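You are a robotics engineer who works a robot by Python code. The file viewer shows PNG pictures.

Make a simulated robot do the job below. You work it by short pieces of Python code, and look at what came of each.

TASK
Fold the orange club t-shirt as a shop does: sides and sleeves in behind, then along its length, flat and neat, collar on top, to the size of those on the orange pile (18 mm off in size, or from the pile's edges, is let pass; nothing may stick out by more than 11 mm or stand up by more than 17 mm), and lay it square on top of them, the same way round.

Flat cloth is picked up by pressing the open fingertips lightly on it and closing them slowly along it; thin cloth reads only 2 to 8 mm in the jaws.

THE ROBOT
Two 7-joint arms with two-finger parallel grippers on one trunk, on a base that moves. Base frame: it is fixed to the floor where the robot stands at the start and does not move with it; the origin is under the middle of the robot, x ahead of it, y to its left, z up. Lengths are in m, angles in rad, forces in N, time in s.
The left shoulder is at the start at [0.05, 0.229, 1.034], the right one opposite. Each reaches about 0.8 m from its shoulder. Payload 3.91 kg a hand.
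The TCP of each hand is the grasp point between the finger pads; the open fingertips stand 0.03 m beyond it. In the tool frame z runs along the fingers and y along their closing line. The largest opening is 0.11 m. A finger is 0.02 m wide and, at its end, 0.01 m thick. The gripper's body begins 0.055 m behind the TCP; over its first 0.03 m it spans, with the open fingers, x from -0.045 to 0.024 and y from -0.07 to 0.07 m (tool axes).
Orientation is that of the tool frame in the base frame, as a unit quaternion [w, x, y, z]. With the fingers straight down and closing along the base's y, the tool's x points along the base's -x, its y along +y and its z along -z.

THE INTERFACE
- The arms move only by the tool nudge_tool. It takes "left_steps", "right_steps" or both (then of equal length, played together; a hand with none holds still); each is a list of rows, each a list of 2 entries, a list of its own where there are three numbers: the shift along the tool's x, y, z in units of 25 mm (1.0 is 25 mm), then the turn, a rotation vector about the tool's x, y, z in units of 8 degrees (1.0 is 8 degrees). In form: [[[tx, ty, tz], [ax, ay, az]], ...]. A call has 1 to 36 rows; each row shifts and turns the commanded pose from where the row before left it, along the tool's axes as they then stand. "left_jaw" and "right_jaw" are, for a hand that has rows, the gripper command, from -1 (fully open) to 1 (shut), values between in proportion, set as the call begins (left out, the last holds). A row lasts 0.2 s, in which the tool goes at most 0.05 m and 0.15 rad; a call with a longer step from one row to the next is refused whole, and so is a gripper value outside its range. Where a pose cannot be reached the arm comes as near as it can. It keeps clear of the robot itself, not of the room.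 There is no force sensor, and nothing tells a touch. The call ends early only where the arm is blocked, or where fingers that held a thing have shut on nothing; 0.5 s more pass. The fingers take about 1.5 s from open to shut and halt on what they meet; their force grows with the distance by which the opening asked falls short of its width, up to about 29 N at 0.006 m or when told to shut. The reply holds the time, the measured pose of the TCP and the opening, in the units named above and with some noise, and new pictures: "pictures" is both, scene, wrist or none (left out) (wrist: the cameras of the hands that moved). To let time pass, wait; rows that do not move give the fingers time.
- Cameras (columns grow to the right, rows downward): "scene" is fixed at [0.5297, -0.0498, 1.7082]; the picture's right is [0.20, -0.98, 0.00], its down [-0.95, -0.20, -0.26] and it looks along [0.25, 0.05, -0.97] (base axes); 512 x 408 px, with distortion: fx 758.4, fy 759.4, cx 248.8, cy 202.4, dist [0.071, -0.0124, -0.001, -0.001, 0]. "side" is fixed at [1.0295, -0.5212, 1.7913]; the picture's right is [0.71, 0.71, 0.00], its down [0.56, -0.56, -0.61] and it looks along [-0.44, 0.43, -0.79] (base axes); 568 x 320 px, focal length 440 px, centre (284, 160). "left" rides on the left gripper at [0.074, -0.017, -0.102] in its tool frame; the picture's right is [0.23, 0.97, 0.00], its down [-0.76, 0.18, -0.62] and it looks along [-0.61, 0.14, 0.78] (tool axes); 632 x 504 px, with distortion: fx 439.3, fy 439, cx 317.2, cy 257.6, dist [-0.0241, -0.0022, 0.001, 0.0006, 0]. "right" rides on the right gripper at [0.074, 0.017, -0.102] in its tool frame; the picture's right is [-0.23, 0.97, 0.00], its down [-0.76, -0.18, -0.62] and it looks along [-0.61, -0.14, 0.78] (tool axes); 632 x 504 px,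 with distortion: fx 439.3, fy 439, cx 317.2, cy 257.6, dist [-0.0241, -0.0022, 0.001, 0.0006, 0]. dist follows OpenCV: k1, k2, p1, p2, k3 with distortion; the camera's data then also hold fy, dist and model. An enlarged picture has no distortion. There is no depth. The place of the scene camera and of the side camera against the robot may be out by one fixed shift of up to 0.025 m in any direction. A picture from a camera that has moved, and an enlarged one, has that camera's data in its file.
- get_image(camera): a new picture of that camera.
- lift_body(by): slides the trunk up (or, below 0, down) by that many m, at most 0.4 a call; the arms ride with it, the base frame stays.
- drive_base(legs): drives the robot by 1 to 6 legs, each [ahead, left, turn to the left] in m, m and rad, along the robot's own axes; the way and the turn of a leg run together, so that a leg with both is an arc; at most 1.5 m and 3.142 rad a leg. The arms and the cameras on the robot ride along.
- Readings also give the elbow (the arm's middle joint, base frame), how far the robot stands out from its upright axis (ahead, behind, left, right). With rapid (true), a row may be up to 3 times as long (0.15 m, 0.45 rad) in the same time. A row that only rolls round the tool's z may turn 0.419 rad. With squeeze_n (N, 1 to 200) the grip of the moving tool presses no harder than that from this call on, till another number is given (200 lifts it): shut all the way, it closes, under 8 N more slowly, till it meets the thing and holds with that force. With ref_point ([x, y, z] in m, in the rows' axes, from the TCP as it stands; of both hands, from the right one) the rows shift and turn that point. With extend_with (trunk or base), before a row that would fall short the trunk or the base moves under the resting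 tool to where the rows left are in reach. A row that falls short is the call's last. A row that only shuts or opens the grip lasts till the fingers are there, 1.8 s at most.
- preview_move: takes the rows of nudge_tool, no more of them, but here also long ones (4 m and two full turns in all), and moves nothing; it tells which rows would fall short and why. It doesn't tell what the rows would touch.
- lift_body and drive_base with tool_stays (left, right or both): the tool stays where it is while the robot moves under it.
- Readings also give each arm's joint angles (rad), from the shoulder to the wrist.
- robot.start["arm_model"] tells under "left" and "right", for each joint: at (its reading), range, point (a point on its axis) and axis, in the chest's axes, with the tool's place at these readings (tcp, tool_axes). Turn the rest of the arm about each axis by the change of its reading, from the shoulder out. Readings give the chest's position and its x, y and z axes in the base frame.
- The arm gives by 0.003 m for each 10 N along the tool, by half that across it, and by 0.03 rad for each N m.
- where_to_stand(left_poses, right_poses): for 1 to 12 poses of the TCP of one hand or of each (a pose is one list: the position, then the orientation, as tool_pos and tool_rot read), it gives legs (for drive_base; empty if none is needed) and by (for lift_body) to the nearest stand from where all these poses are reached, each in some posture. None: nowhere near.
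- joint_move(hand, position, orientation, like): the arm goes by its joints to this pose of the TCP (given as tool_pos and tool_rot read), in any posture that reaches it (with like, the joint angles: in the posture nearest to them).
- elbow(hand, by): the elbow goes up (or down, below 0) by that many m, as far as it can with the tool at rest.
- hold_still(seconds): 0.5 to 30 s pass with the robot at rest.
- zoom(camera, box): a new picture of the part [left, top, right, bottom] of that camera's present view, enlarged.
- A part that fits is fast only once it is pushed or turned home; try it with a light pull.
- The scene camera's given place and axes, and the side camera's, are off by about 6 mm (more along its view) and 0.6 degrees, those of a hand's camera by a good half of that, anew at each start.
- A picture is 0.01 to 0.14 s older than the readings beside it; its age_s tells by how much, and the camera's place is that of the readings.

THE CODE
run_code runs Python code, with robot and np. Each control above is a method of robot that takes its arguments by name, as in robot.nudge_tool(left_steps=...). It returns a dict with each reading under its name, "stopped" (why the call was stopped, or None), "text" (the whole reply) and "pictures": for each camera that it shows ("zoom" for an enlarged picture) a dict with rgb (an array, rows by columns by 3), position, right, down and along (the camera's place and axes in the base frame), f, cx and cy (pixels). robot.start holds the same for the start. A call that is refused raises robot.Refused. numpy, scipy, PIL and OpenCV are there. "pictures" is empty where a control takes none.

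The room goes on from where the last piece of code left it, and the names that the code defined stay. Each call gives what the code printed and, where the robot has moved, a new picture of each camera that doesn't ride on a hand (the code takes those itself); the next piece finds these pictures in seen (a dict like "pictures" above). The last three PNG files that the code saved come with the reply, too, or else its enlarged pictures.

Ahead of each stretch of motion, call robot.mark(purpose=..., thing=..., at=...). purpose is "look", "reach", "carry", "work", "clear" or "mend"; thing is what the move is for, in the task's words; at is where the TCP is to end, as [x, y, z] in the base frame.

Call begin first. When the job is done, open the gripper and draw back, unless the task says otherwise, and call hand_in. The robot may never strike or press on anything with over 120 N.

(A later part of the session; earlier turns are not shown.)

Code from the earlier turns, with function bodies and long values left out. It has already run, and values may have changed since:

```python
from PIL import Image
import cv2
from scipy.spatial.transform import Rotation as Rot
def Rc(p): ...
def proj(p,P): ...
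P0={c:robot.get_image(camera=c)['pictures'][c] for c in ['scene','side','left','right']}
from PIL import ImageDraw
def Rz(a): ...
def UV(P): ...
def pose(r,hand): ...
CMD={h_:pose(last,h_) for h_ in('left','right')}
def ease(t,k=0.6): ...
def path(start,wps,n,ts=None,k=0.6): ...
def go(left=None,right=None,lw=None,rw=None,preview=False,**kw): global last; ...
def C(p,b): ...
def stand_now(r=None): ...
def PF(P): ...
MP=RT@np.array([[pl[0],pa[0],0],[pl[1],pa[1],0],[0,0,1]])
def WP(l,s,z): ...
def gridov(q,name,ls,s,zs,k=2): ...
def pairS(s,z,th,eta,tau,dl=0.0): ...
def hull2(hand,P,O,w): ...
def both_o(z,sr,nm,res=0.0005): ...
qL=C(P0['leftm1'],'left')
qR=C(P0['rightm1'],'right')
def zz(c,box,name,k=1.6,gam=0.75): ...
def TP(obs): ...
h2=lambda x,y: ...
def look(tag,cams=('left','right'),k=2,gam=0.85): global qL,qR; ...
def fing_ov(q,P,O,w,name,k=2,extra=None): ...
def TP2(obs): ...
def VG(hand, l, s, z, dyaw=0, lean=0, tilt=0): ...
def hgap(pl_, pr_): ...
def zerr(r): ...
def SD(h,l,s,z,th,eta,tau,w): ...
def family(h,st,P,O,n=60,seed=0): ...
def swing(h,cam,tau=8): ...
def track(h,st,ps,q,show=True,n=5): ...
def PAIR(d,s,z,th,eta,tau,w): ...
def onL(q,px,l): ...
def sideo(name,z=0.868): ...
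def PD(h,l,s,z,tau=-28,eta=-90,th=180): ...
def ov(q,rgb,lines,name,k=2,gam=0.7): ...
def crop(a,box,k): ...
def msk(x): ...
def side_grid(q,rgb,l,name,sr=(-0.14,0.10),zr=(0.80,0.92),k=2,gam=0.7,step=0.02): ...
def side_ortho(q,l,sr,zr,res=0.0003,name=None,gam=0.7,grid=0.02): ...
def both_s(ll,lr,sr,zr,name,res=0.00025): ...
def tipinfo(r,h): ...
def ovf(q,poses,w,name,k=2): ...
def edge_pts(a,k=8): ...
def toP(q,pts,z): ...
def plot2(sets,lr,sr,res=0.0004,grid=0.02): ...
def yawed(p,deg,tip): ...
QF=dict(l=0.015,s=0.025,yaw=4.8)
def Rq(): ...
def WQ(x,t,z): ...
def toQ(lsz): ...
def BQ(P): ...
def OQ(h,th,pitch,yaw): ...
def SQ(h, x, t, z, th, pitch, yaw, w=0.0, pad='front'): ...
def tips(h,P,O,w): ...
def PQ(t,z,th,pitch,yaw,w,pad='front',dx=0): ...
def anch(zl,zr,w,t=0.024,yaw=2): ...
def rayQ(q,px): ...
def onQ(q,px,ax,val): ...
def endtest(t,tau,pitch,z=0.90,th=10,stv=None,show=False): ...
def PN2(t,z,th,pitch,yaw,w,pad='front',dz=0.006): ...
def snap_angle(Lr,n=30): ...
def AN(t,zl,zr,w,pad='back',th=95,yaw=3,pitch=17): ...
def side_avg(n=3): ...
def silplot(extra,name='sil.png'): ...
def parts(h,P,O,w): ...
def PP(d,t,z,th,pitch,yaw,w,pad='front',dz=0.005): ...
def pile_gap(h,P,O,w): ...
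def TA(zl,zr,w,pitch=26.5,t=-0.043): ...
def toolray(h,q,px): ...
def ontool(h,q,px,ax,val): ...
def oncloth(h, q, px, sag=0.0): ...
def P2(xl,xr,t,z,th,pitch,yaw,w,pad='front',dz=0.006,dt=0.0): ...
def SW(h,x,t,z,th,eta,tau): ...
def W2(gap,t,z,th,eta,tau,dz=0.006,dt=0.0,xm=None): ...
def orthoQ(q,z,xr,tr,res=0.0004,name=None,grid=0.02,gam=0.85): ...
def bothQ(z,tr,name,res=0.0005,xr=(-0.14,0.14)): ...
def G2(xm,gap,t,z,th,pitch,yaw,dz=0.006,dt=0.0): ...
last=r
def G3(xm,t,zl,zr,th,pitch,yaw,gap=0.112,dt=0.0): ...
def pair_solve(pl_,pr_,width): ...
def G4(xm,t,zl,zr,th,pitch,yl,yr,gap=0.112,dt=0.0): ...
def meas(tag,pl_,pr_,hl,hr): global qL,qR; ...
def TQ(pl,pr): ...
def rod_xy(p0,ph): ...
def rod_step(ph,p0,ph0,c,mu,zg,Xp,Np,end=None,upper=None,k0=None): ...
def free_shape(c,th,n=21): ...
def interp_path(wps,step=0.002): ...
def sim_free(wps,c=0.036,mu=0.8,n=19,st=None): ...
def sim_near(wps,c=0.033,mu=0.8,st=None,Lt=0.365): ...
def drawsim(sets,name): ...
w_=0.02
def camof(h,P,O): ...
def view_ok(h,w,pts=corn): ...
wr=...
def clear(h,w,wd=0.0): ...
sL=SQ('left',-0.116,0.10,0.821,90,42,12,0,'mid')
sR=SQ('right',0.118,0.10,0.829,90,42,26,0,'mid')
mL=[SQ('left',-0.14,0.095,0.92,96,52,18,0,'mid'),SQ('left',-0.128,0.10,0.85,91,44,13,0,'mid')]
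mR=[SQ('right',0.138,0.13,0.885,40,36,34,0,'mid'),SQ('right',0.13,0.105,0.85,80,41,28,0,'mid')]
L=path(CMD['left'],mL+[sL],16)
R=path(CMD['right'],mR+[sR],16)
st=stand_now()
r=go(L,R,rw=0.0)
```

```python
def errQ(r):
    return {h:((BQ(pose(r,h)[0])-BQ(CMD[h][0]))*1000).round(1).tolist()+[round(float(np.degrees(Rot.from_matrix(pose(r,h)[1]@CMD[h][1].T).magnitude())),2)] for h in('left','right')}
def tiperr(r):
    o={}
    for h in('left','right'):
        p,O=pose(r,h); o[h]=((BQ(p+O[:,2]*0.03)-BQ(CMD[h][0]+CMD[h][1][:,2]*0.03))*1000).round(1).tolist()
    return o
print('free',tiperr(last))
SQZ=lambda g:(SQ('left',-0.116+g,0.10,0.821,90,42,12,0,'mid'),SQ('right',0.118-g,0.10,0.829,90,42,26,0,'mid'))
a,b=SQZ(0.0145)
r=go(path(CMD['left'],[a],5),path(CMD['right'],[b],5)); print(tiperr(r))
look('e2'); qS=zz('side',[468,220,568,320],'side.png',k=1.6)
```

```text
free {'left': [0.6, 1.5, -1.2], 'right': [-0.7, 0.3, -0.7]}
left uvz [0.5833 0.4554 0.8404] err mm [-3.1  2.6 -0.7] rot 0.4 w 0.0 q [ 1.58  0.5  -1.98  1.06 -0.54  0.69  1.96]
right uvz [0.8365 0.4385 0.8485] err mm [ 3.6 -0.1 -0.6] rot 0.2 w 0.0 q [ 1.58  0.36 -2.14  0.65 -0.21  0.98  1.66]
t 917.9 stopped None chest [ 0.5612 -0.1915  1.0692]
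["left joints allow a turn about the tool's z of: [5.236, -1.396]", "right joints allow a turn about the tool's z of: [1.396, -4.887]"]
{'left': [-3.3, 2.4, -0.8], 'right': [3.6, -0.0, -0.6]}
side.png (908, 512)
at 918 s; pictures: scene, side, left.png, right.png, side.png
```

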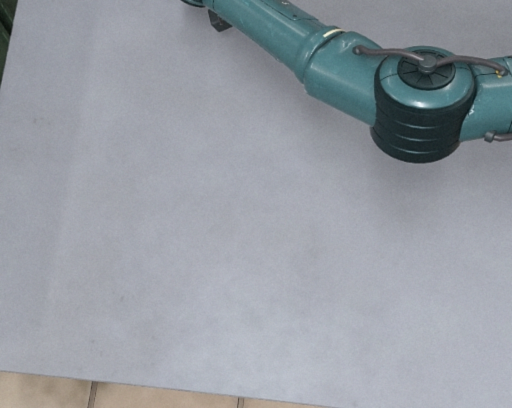

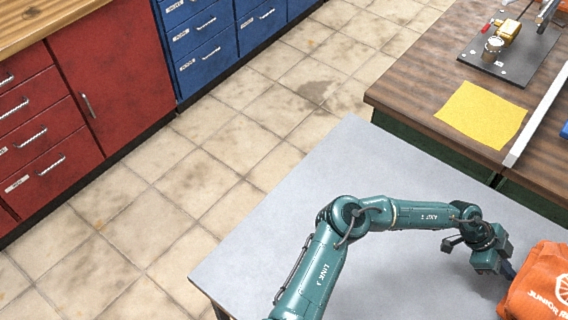

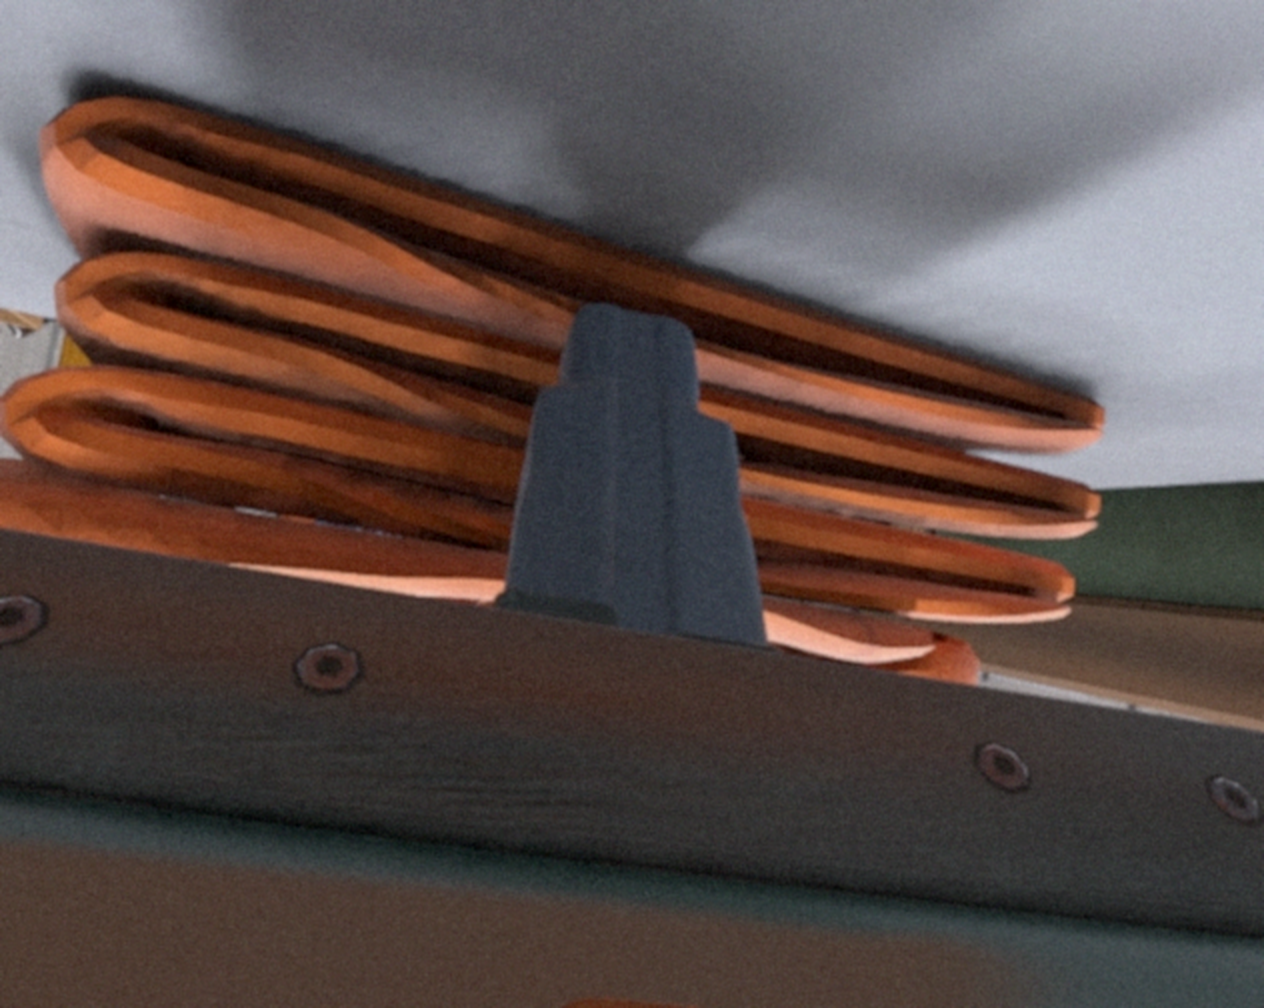

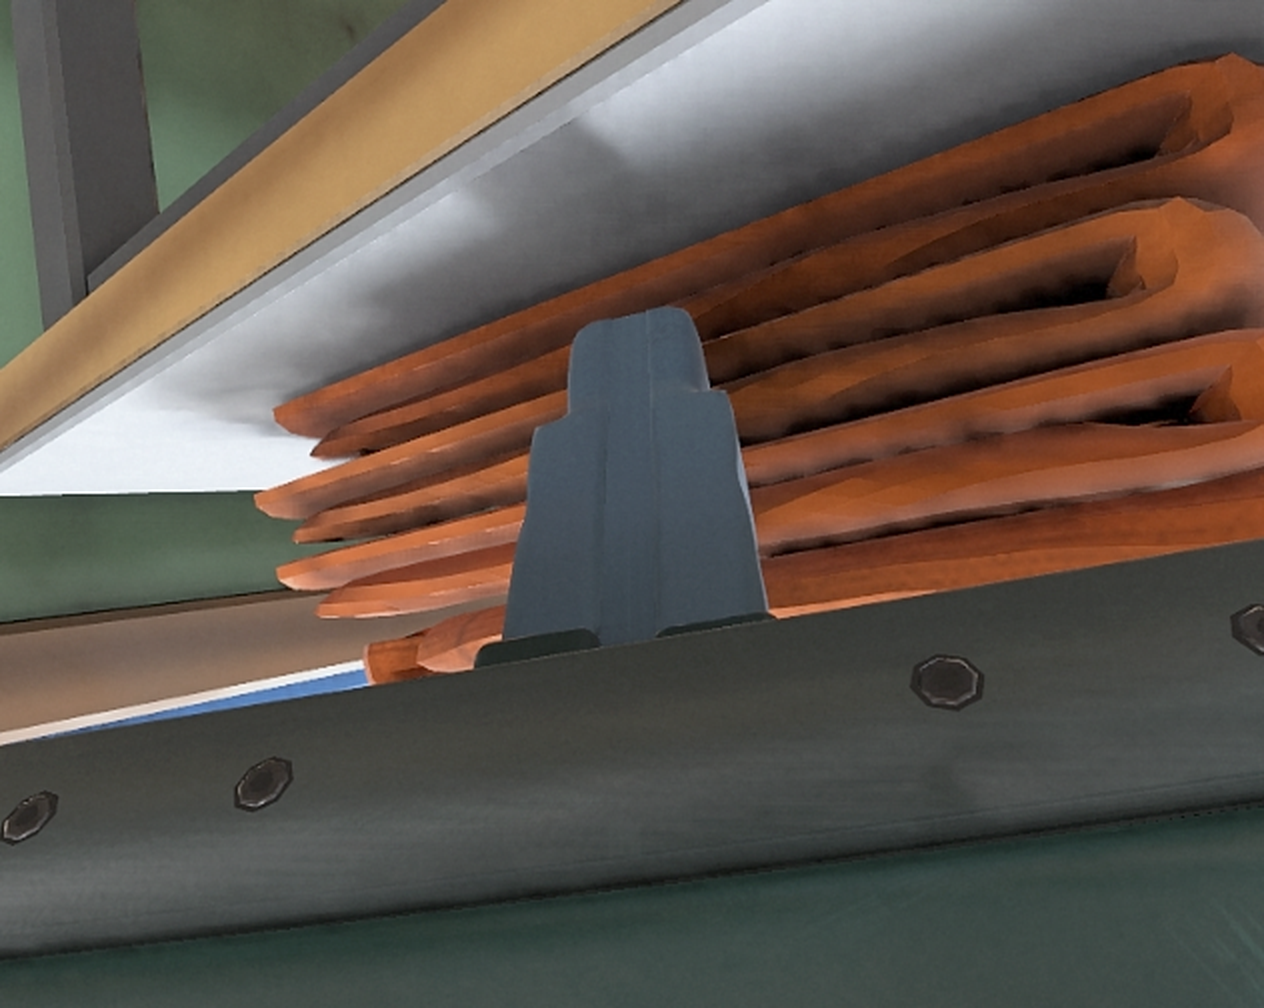

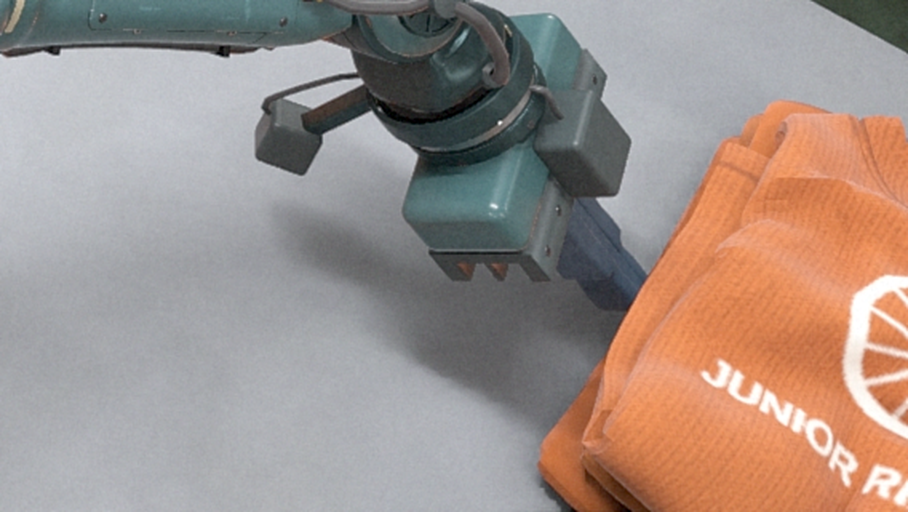

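```python
QF_before=dict(QF); QF0=dict(l=-0.002,s=0.002,yaw=0.0)
L=[];R=[]; n=13
for k,u in enumerate(np.clip(ease(np.arange(1,n+1)/n,0.6),0,1)):
    for key in QF: QF[key]=QF_before[key]+(QF0[key]-QF_before[key])*u
    a,b=SQZ(0.0145-0.0018*min(1,(k+1)/2)); L.append(a); R.append(b)
r=go(L,R,preview=True)
if 'every row is in reach' in r['text']:
    robot.mark(purpose='mend',thing='orange pile: slide it back to its first place',at=R[-1][0].round(3).tolist())
    r=go(L,R); print(tiperr(r))
    look('e3'); qS=zz('side',[468,220,568,320],'side.png',k=1.6)
else: QF.update(QF_before)
print(QF)
```

```text
every row is in reach
left uvz [0.5598 0.4141 0.8412] err mm [-1.5  2.4  0.1] rot 0.4 w 0.0 q [ 1.61  0.63 -1.99  1.26 -0.57  0.7   1.9 ]
right uvz [0.8104 0.3705 0.8482] err mm [ 2.  -0.  -0.9] rot 0.4 w 0.0 q [ 1.78  0.6  -2.27  1.33 -0.28  0.53  1.84]
t 921.0 stopped None chest [ 0.5612 -0.1916  1.0692]
["left joints allow a turn about the tool's z of: [5.236, -1.571]", "right joints allow a turn about the tool's z of: [1.396, -5.236]"]
{'left': [-2.0, 2.3, 0.0], 'right': [2.1, 0.4, -1.0]}
side.png (908, 512)
{'l': np.float64(-0.0020000000000000018), 's': np.float64(0.0020000000000000018), 'yaw': np.float64(0.0)}
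at 921 s; pictures: scene, side, left.png, right.png, side.png
```

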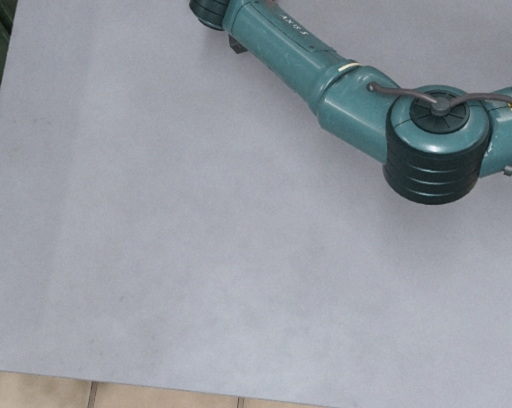

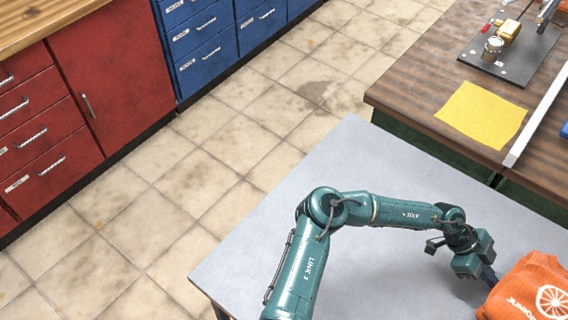

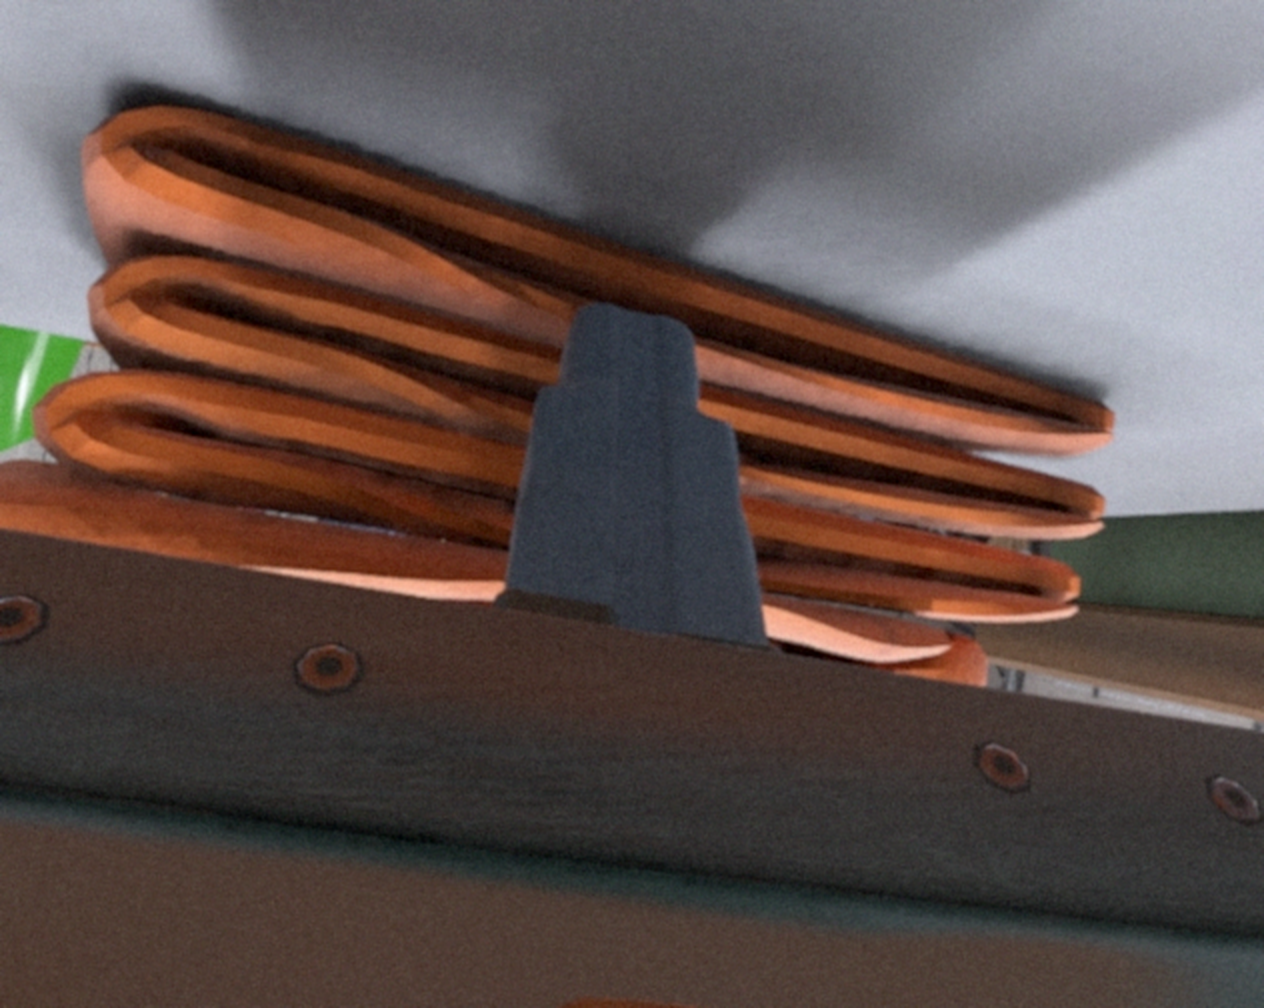

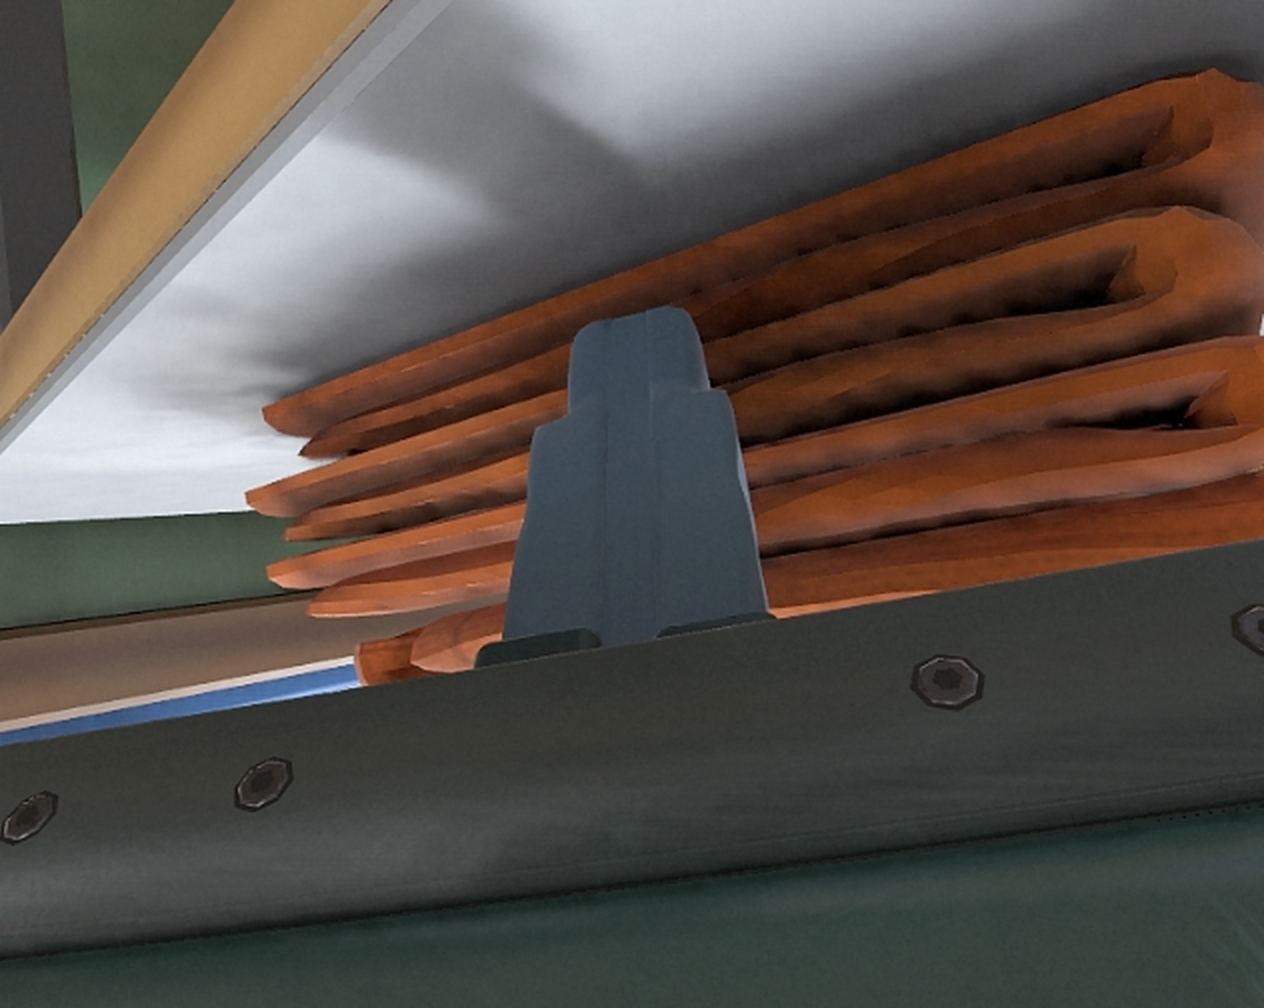

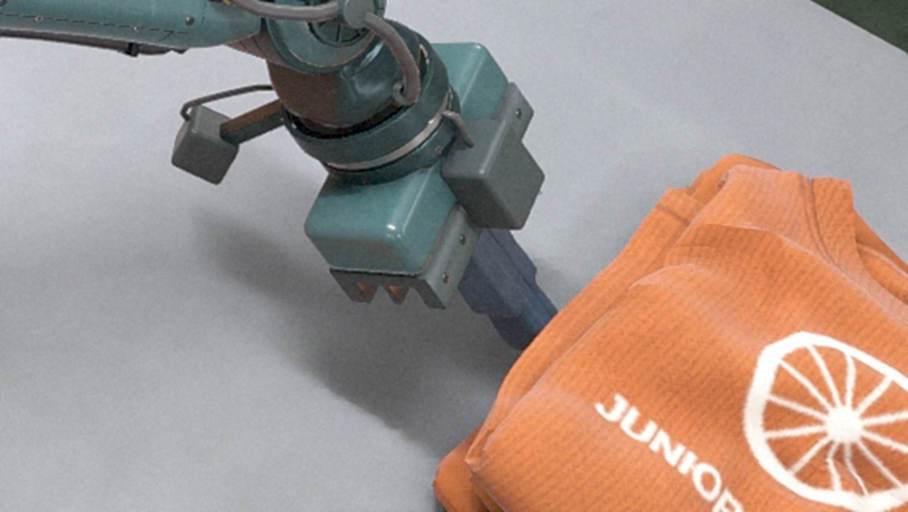

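```python
silplot([(side_avg(2),'red')])
orthoQ(qS,0.858,(-0.14,0.08),(-0.04,0.27),0.0003,'o1.png');
```

```text
at 921 s; pictures: sil.png, o1.png
```

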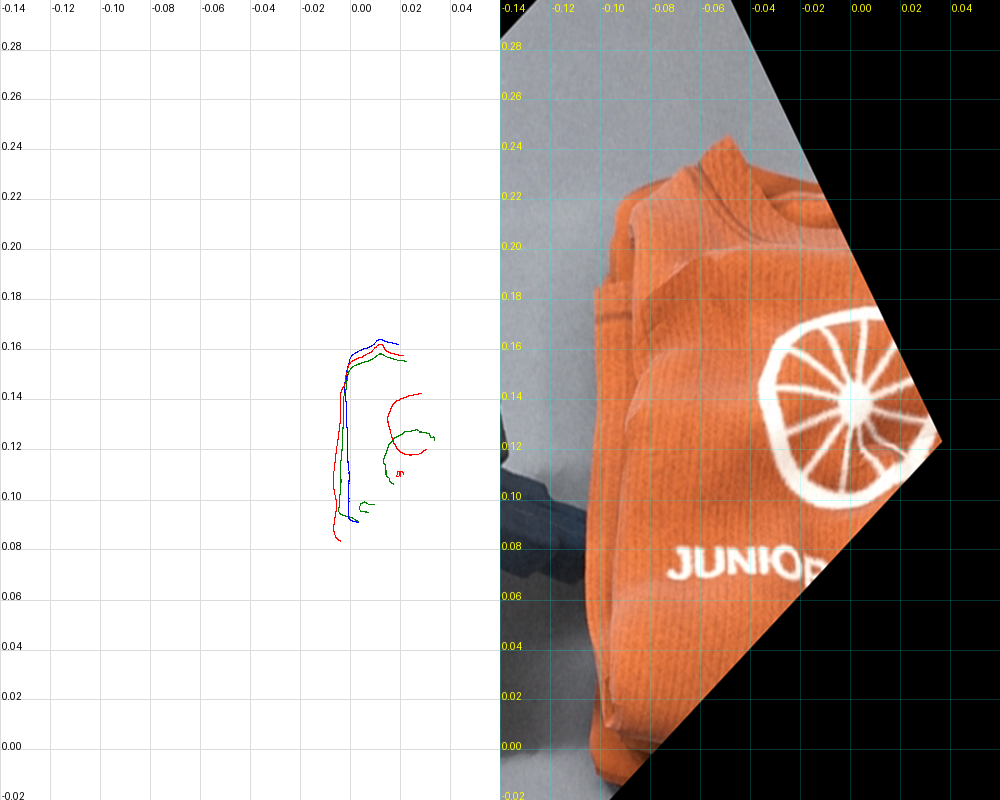

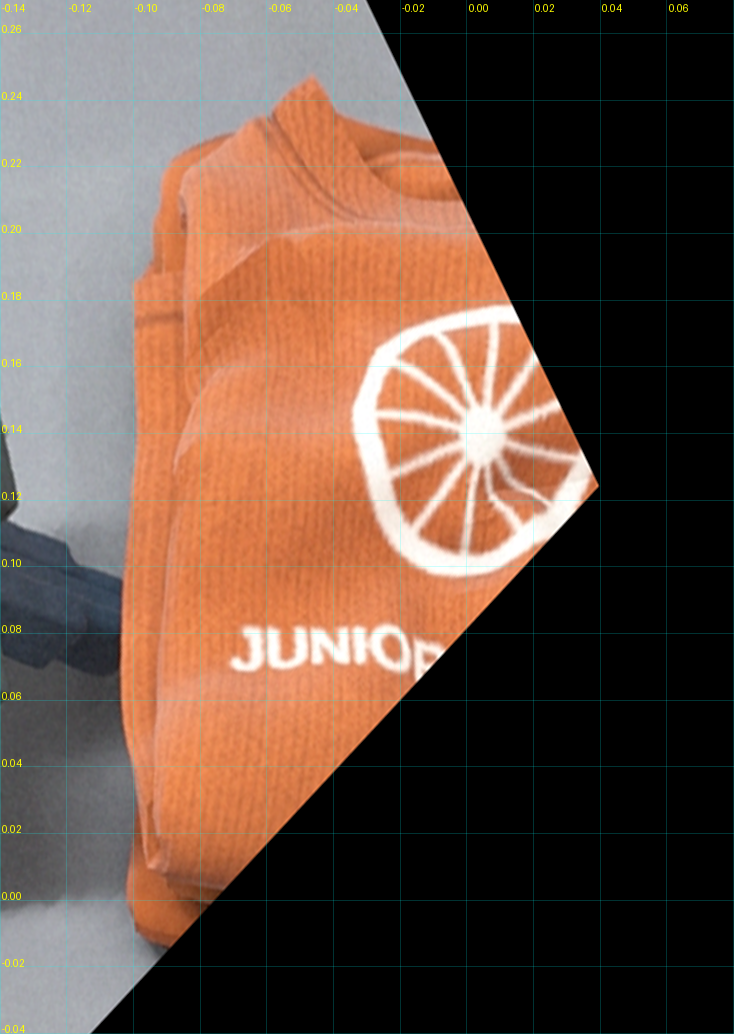

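```python
qZ=qS; qS=C(robot.get_image(camera='side')['pictures']['side'],'side')
silplot([(side_avg(2),'red')])
q0s=dict(qS); q0s['rgb']=P0['side2']['rgb']
a=orthoQ(q0s,0.858,(-0.14,0.06),(-0.04,0.27),0.0004); b=orthoQ(qZ,0.858,(-0.14,0.06),(-0.04,0.27),0.0004)
c=Image.new('RGB',(a.width*2,a.height)); c.paste(a,(0,0)); c.paste(b,(a.width,0)); c.save('o1.png')
```

```text
at 921 s; pictures: sil.png, o1.png
```

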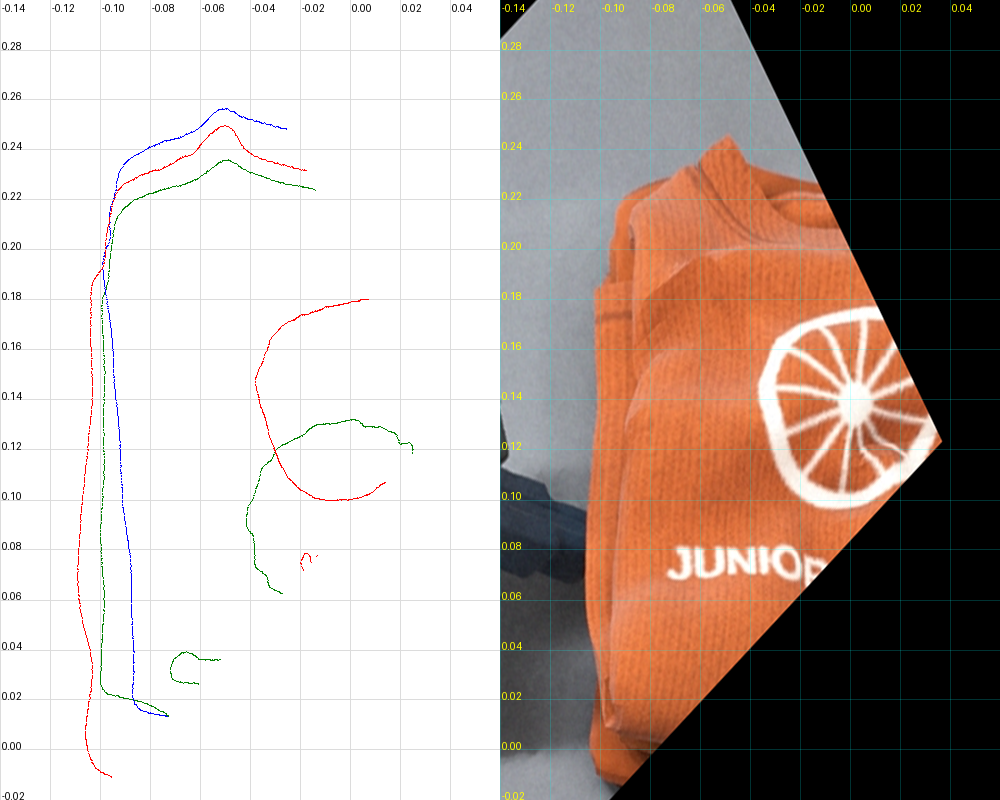

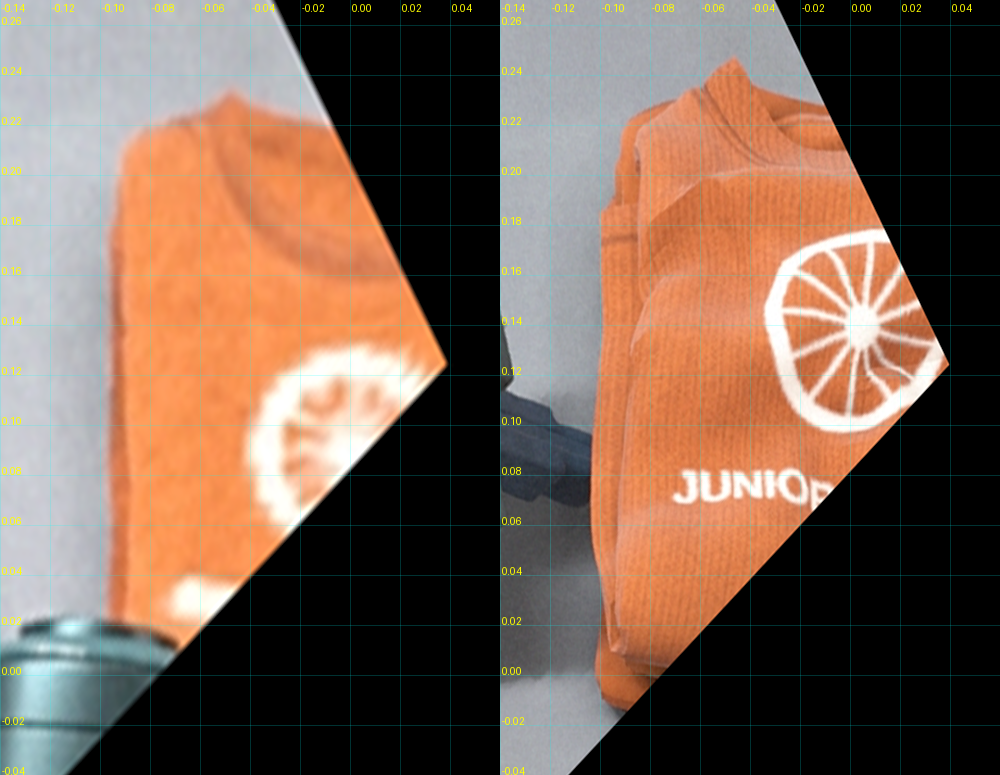

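```python
a1,b1=SQZ(-0.004)
a2=SQ('left',-0.135,0.105,0.885,90,42,10,0,'mid'); b2=SQ('right',0.137,0.105,0.893,90,42,18,0,'mid')
L=path(CMD['left'],[a1,a2],9); R=path(CMD['right'],[b1,b2],9)
r=go(L,R,preview=True)
if 'every row is in reach' in r['text']:
    robot.mark(purpose='clear',thing='orange pile: let go and rise',at=b2[0].round(3).tolist())
    r=go(L,R); look('e4',cams=())
    for c in('left','right'):
        a=(255*(P0[c+'e4']['rgb']/255.)**0.8).astype('u1'); Image.fromarray(a).resize((1264,1008),Image.LANCZOS).save(c+'.png')
    print(BQ(qL['position']),BQ(qR['position']))
```

```text
every row is in reach
left uvz [0.5309 0.4237 0.9049] err mm [ 0.3  1.7 -0.2] rot 0.4 w 0.0 q [ 1.72  0.69 -1.96  1.24 -0.56  0.88  1.92]
right uvz [0.8419 0.3729 0.9126] err mm [-0.1 -0.6 -0.5] rot 0.2 w 0.0 q [ 1.84  0.64 -2.18  1.19 -0.32  0.86  1.79]
t 923.2 stopped None chest [ 0.5613 -0.1914  1.0693]
["left joints allow a turn about the tool's z of: [5.061, -1.396]", "right joints allow a turn about the tool's z of: [1.396, -5.061]"]
[-0.27703637  0.06675453  0.92208867] [0.27241709 0.04437112 0.92673739]
at 923 s; pictures: scene, side, left.png, right.png
```

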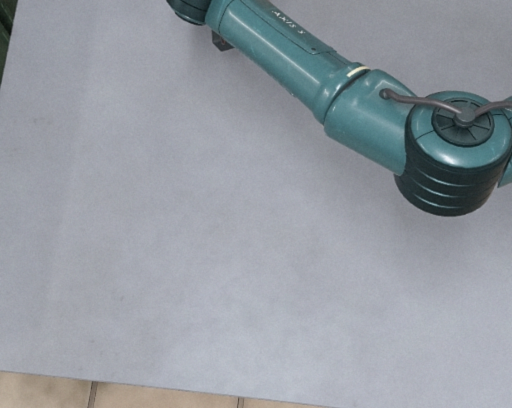

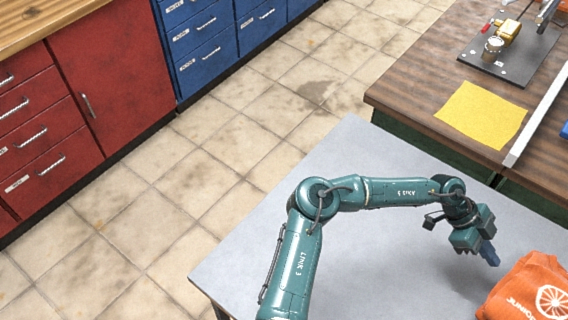

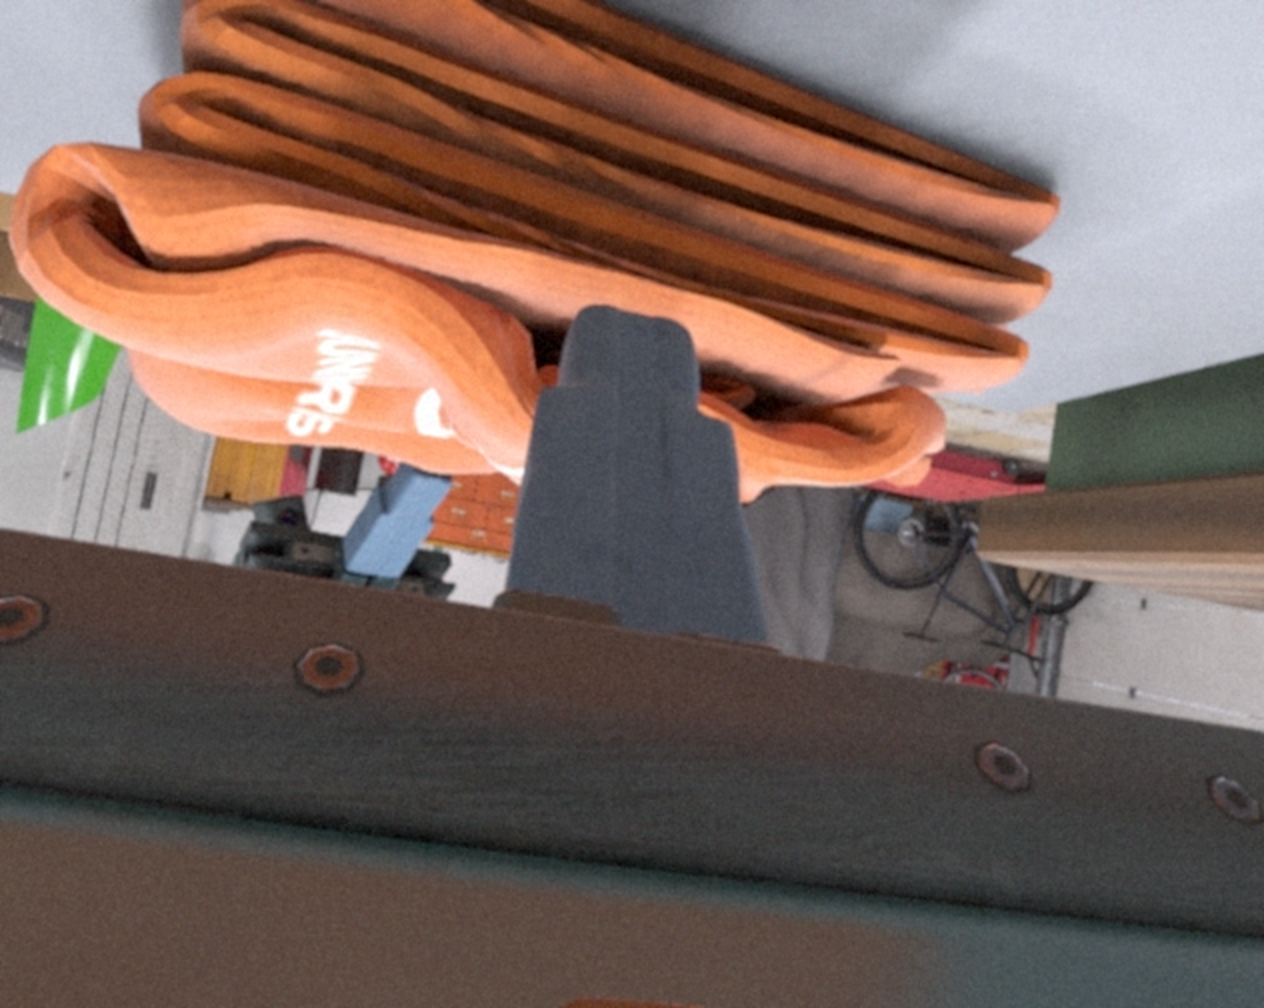

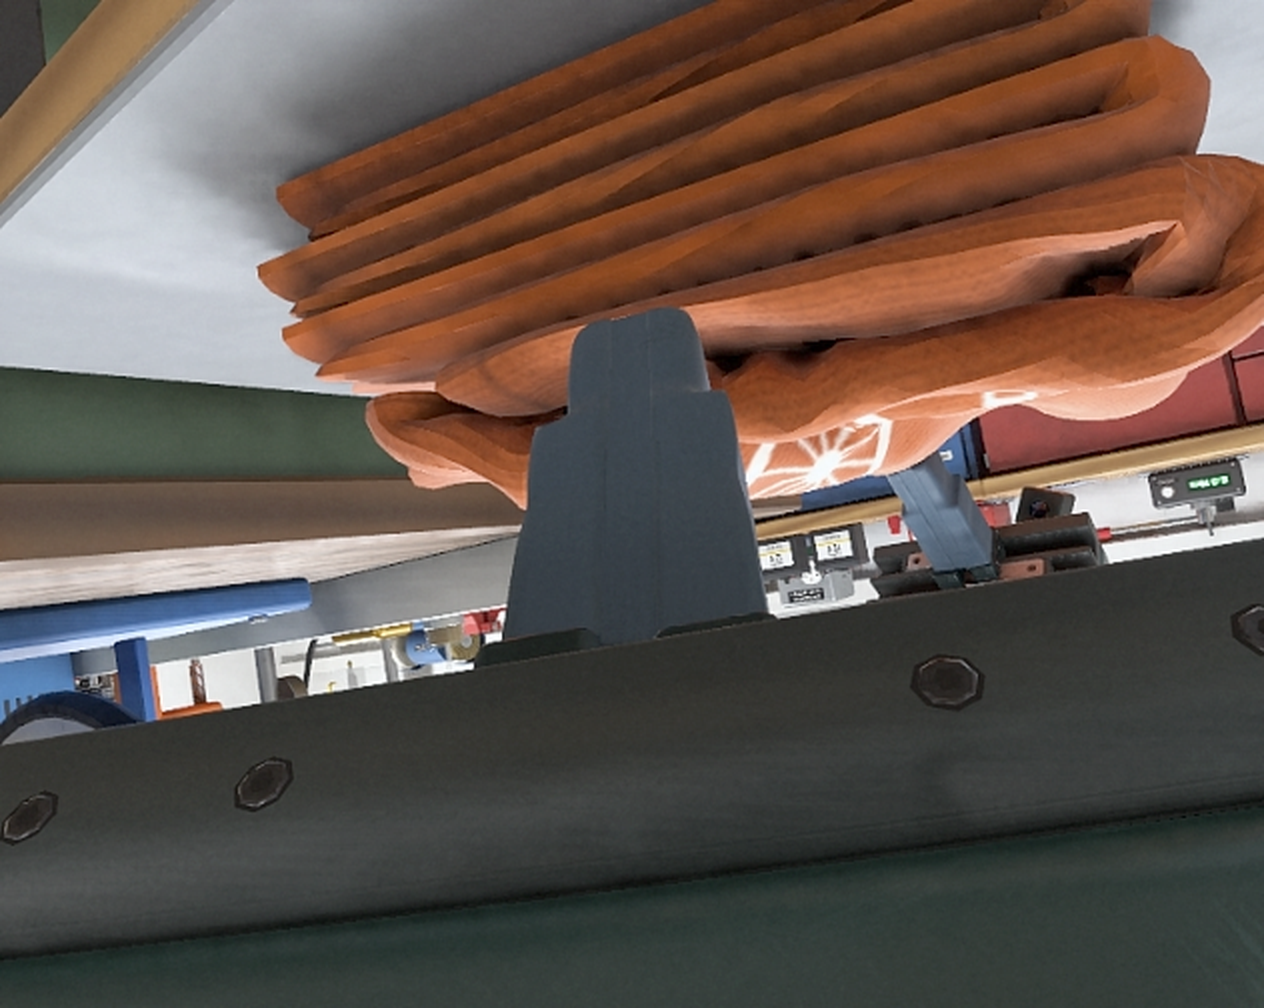

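```python
def sideQ(q,x,tr=(-0.05,0.27),zr=(0.79,0.93),res=0.00027,name=None,gam=0.8):
    ts=np.arange(tr[0],tr[1],res); zs=np.arange(zr[1],zr[0],-res); Z,T=np.meshgrid(zs,ts,indexing='ij')
    o=WQ(x,0,0); et=WQ(x,1,0)-o
    Pw=o+T.reshape(-1,1)*et+Z.reshape(-1,1)*np.array([0,0,1.])
    px_=proj(q,Pw).astype('f4'); c=(Pw-np.array(q['position']))@Rc(q).T; px_[(c[:,2]<0.01)|((c[:,0]**2+c[:,1]**2)>2*c[:,2]**2)]=-10
    im=cv2.remap(q['rgb'],px_[:,0].reshape(T.shape),px_[:,1].reshape(T.shape),cv2.INTER_CUBIC); im=(255*(im/255.)**gam).astype('u1')
    I=Image.fromarray(im); d=ImageDraw.Draw(I,'RGBA')
    for g in np.arange(np.ceil(zr[0]/0.01)*0.01,zr[1],0.01):
        r=(zr[1]-g)/res; d.line([(0,r),(I.width,r)],fill=(0,255,255,50)); d.text((2,r-10),f'{g:.2f}',fill=(255,255,0,255))
    for g in np.arange(np.ceil(tr[0]/0.02)*0.02,tr[1],0.02):
        r=(g-tr[0])/res; d.line([(r,0),(r,I.height)],fill=(0,255,255,50)); d.text((r+2,2),f'{g:.2f}',fill=(255,255,0,255))
    if name: I.save(name)
    return I
def sides(name,xl=-0.093,xr=0.093):
    a=sideQ(qL,xl); b=sideQ(qR,xr); c=Image.new('RGB',(a.width,a.height*2)); c.paste(a,(0,0)); c.paste(b,(0,a.height)); c.save(name)
sides('s1.png'); sides('s2.png',0,0)
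```

```text
at 923 s; pictures: s1.png, s2.png
```

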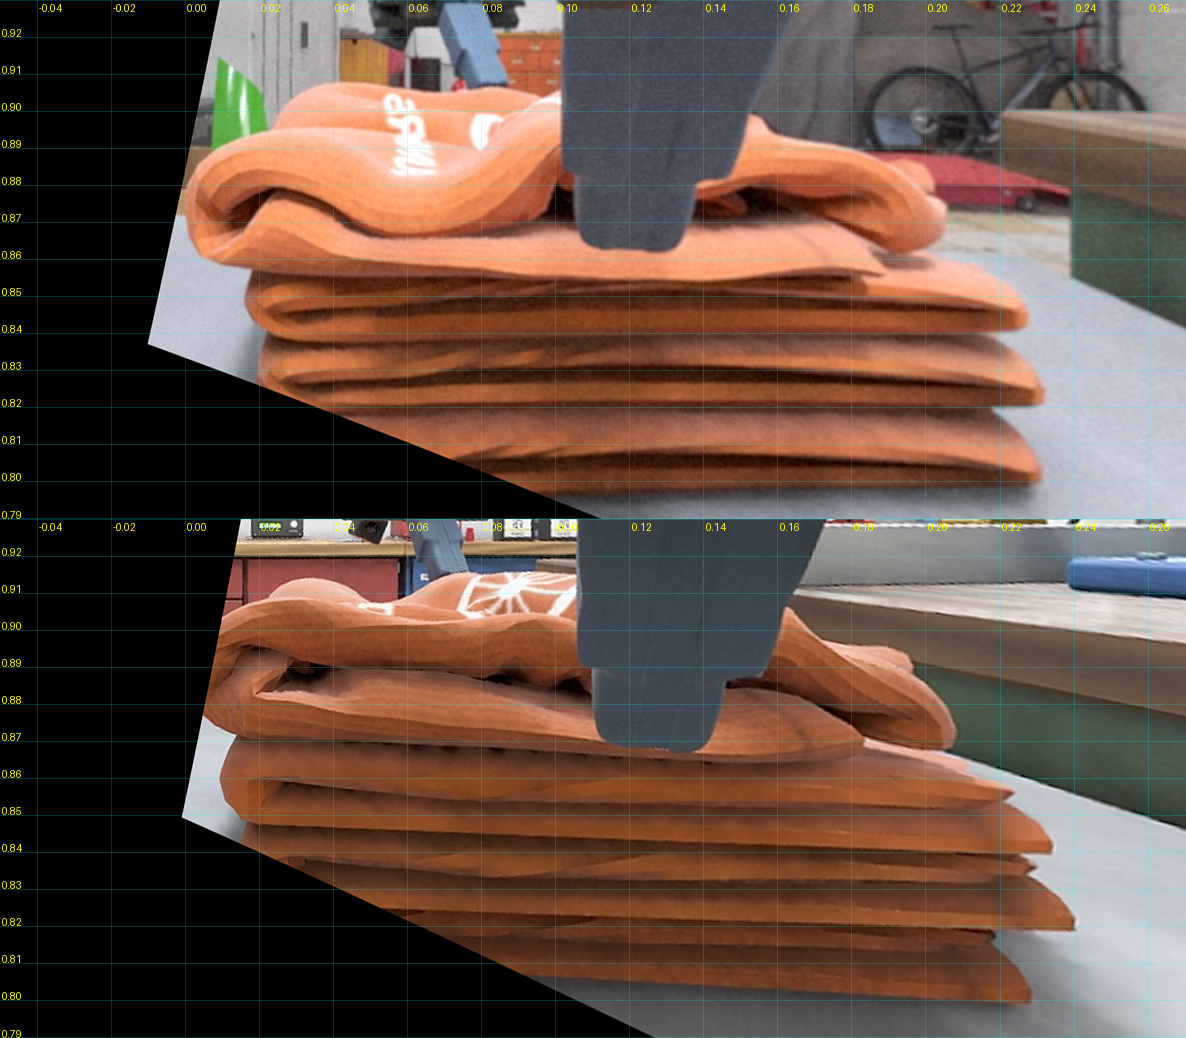

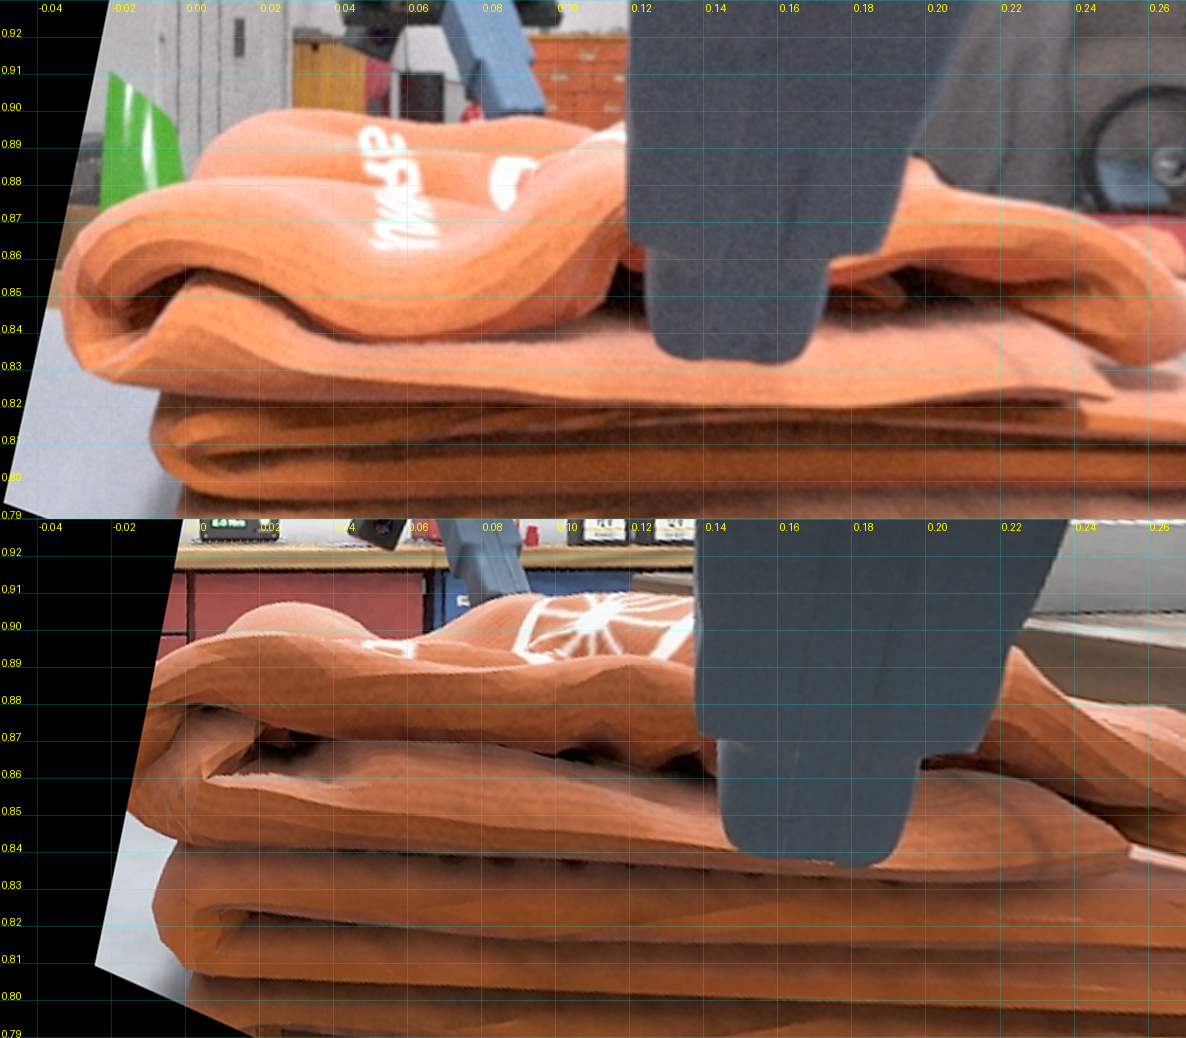

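```python
st=stand_now()
vL=SQ('left',-0.125,0.115,0.955,270,20,8,0,'mid'); vR=SQ('right',0.125,0.115,0.963,270,20,16,0,'mid')
mL=SQ('left',-0.135,0.11,0.935,180,32,9,0,'mid'); mR=SQ('right',0.137,0.11,0.943,180,32,17,0,'mid')
for h,m_,v_,s,yl in(('left',mL,vL,-1,(6,4,10)),('right',mR,vR,1,(14,4,22))):
    ps=[CMD[h],m_,v_,SQ(h,s*0.02,0.125,0.88,270,2,yl[0],0,'mid'),SQ(h,s*0.02,0.02,0.88,270,2,yl[1],0,'mid'),SQ(h,s*0.02,0.19,0.88,270,2,yl[2],0,'mid')]
    print(h); track(h,st,ps,np.array(last[h+'_joint angles']))
    print(proj(camof(h,*v_),np.array([WQ(x,t,0.88) for x,t in((-0.095,-0.01),(0.095,-0.01),(0.095,0.24),(-0.095,0.24))])).round(0).tolist())
L=path(CMD['left'],[mL,vL],18); R=path(CMD['right'],[mR,vR],18)
try: go(L,R,preview=True)
except Exception as e: print(e)
```

```text
left
     0.0 [ 1.52  0.76 -1.54  1.22 -0.7   1.    0.3 ] elb [0.2  0.18 1.06]
     0.0 [ 1.27  0.72 -1.16  1.17 -0.75  1.07 -1.24] elb [0.21 0.17 1.01]
     0.0 [ 1.03  0.37 -1.    0.86 -0.59  1.04 -1.65] elb [0.3  0.17 0.93]
     0.0 [ 0.83  0.64 -1.02  1.47 -0.61  0.78 -1.56] elb [0.22 0.13 0.9 ]
     0.006 [ 1.23  0.06 -0.98  0.14 -0.57  1.28 -1.83] elb [0.4  0.19 0.98]
[[519.0, 307.0], [510.0, 94.0], [200.0, -13.0], [65.0, 165.0]]
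right
     0.0 [ 1.63  0.74 -1.72  1.15 -0.54  0.99  0.15] elb [1.03 0.01 1.08]
     0.0 [ 1.39  0.73 -1.33  1.11 -0.61  1.04 -1.3 ] elb [1.03 0.01 1.03]
     0.0 [ 1.07  0.42 -1.14  0.9  -0.43  0.98 -1.71] elb [0.96 0.04 0.94]
     0.0 [ 0.96  0.65 -1.17  1.33 -0.43  0.95 -1.68] elb [ 1.01 -0.01  0.93]
     0.0 [ 1.16  0.22 -1.12  0.51 -0.42  1.01 -1.77] elb [0.9  0.08 0.95]
[[95.0, 130.0], [119.0, 343.0], [540.0, 156.0], [388.0, 1.0]]
every row is in reach
at 923 s; pictures: scene, side
```

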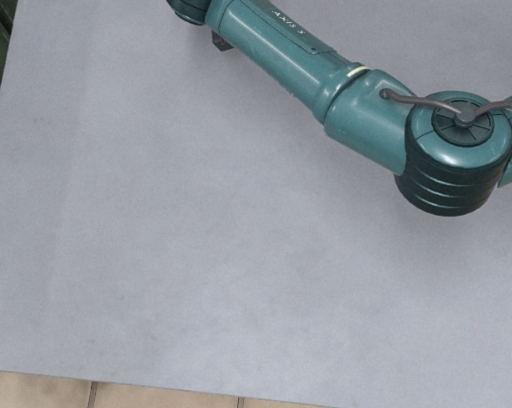

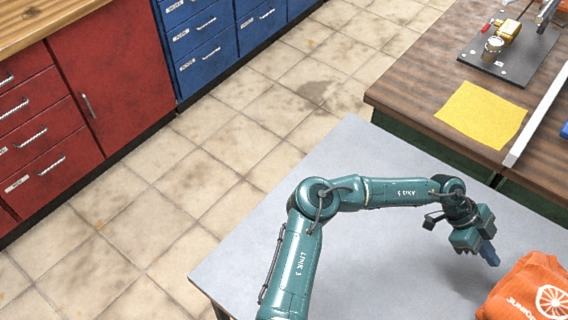

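```python
vL=SQ('left',-0.135,0.112,0.96,270,23,6,0,'mid'); vR=SQ('right',0.135,0.108,0.968,270,23,12,0,'mid')
for h,v_ in(('left',vL),('right',vR)): print(proj(camof(h,*v_),np.array([WQ(x,t,0.88) for x,t in((-0.095,-0.01),(0.095,-0.01),(0.095,0.24),(-0.095,0.24))])).round(0).tolist())
L=path(CMD['left'],[mL,vL],18); R=path(CMD['right'],[mR,vR],18)
r=go(L,R,preview=True)
if 'every row is in reach' in r['text']:
    robot.mark(purpose='reach',thing='orange club t-shirt: press it flat',at=vR[0].round(3).tolist())
    r=go(L,R,lw=0.016,rw=0.016); print([ (k,UV(np.array(v)).round(3)) for k,v in r.items() if 'elbow' in k])
    look('f1'); bothQ(0.885,(-0.05,0.28),'o1.png',res=0.0004,xr=(-0.13,0.13))
```

```text
[[506.0, 279.0], [501.0, 69.0], [190.0, -34.0], [67.0, 152.0]]
[[117.0, 96.0], [137.0, 303.0], [551.0, 144.0], [413.0, -23.0]]
every row is in reach
Traceback (most recent call last):
  File "code436", line 7, in <module>
    r=go(L,R,lw=0.016,rw=0.016); print([ (k,UV(np.array(v)).round(3)) for k,v in r.items() if 'elbow' in k])
  File "code11", line 35, in go
    r=robot.nudge_tool(**a,**kw); last=r; LOG.append(r)
Refused: row 4 steps farther than a row can; nothing moved
at 923 s; pictures: scene, side
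```

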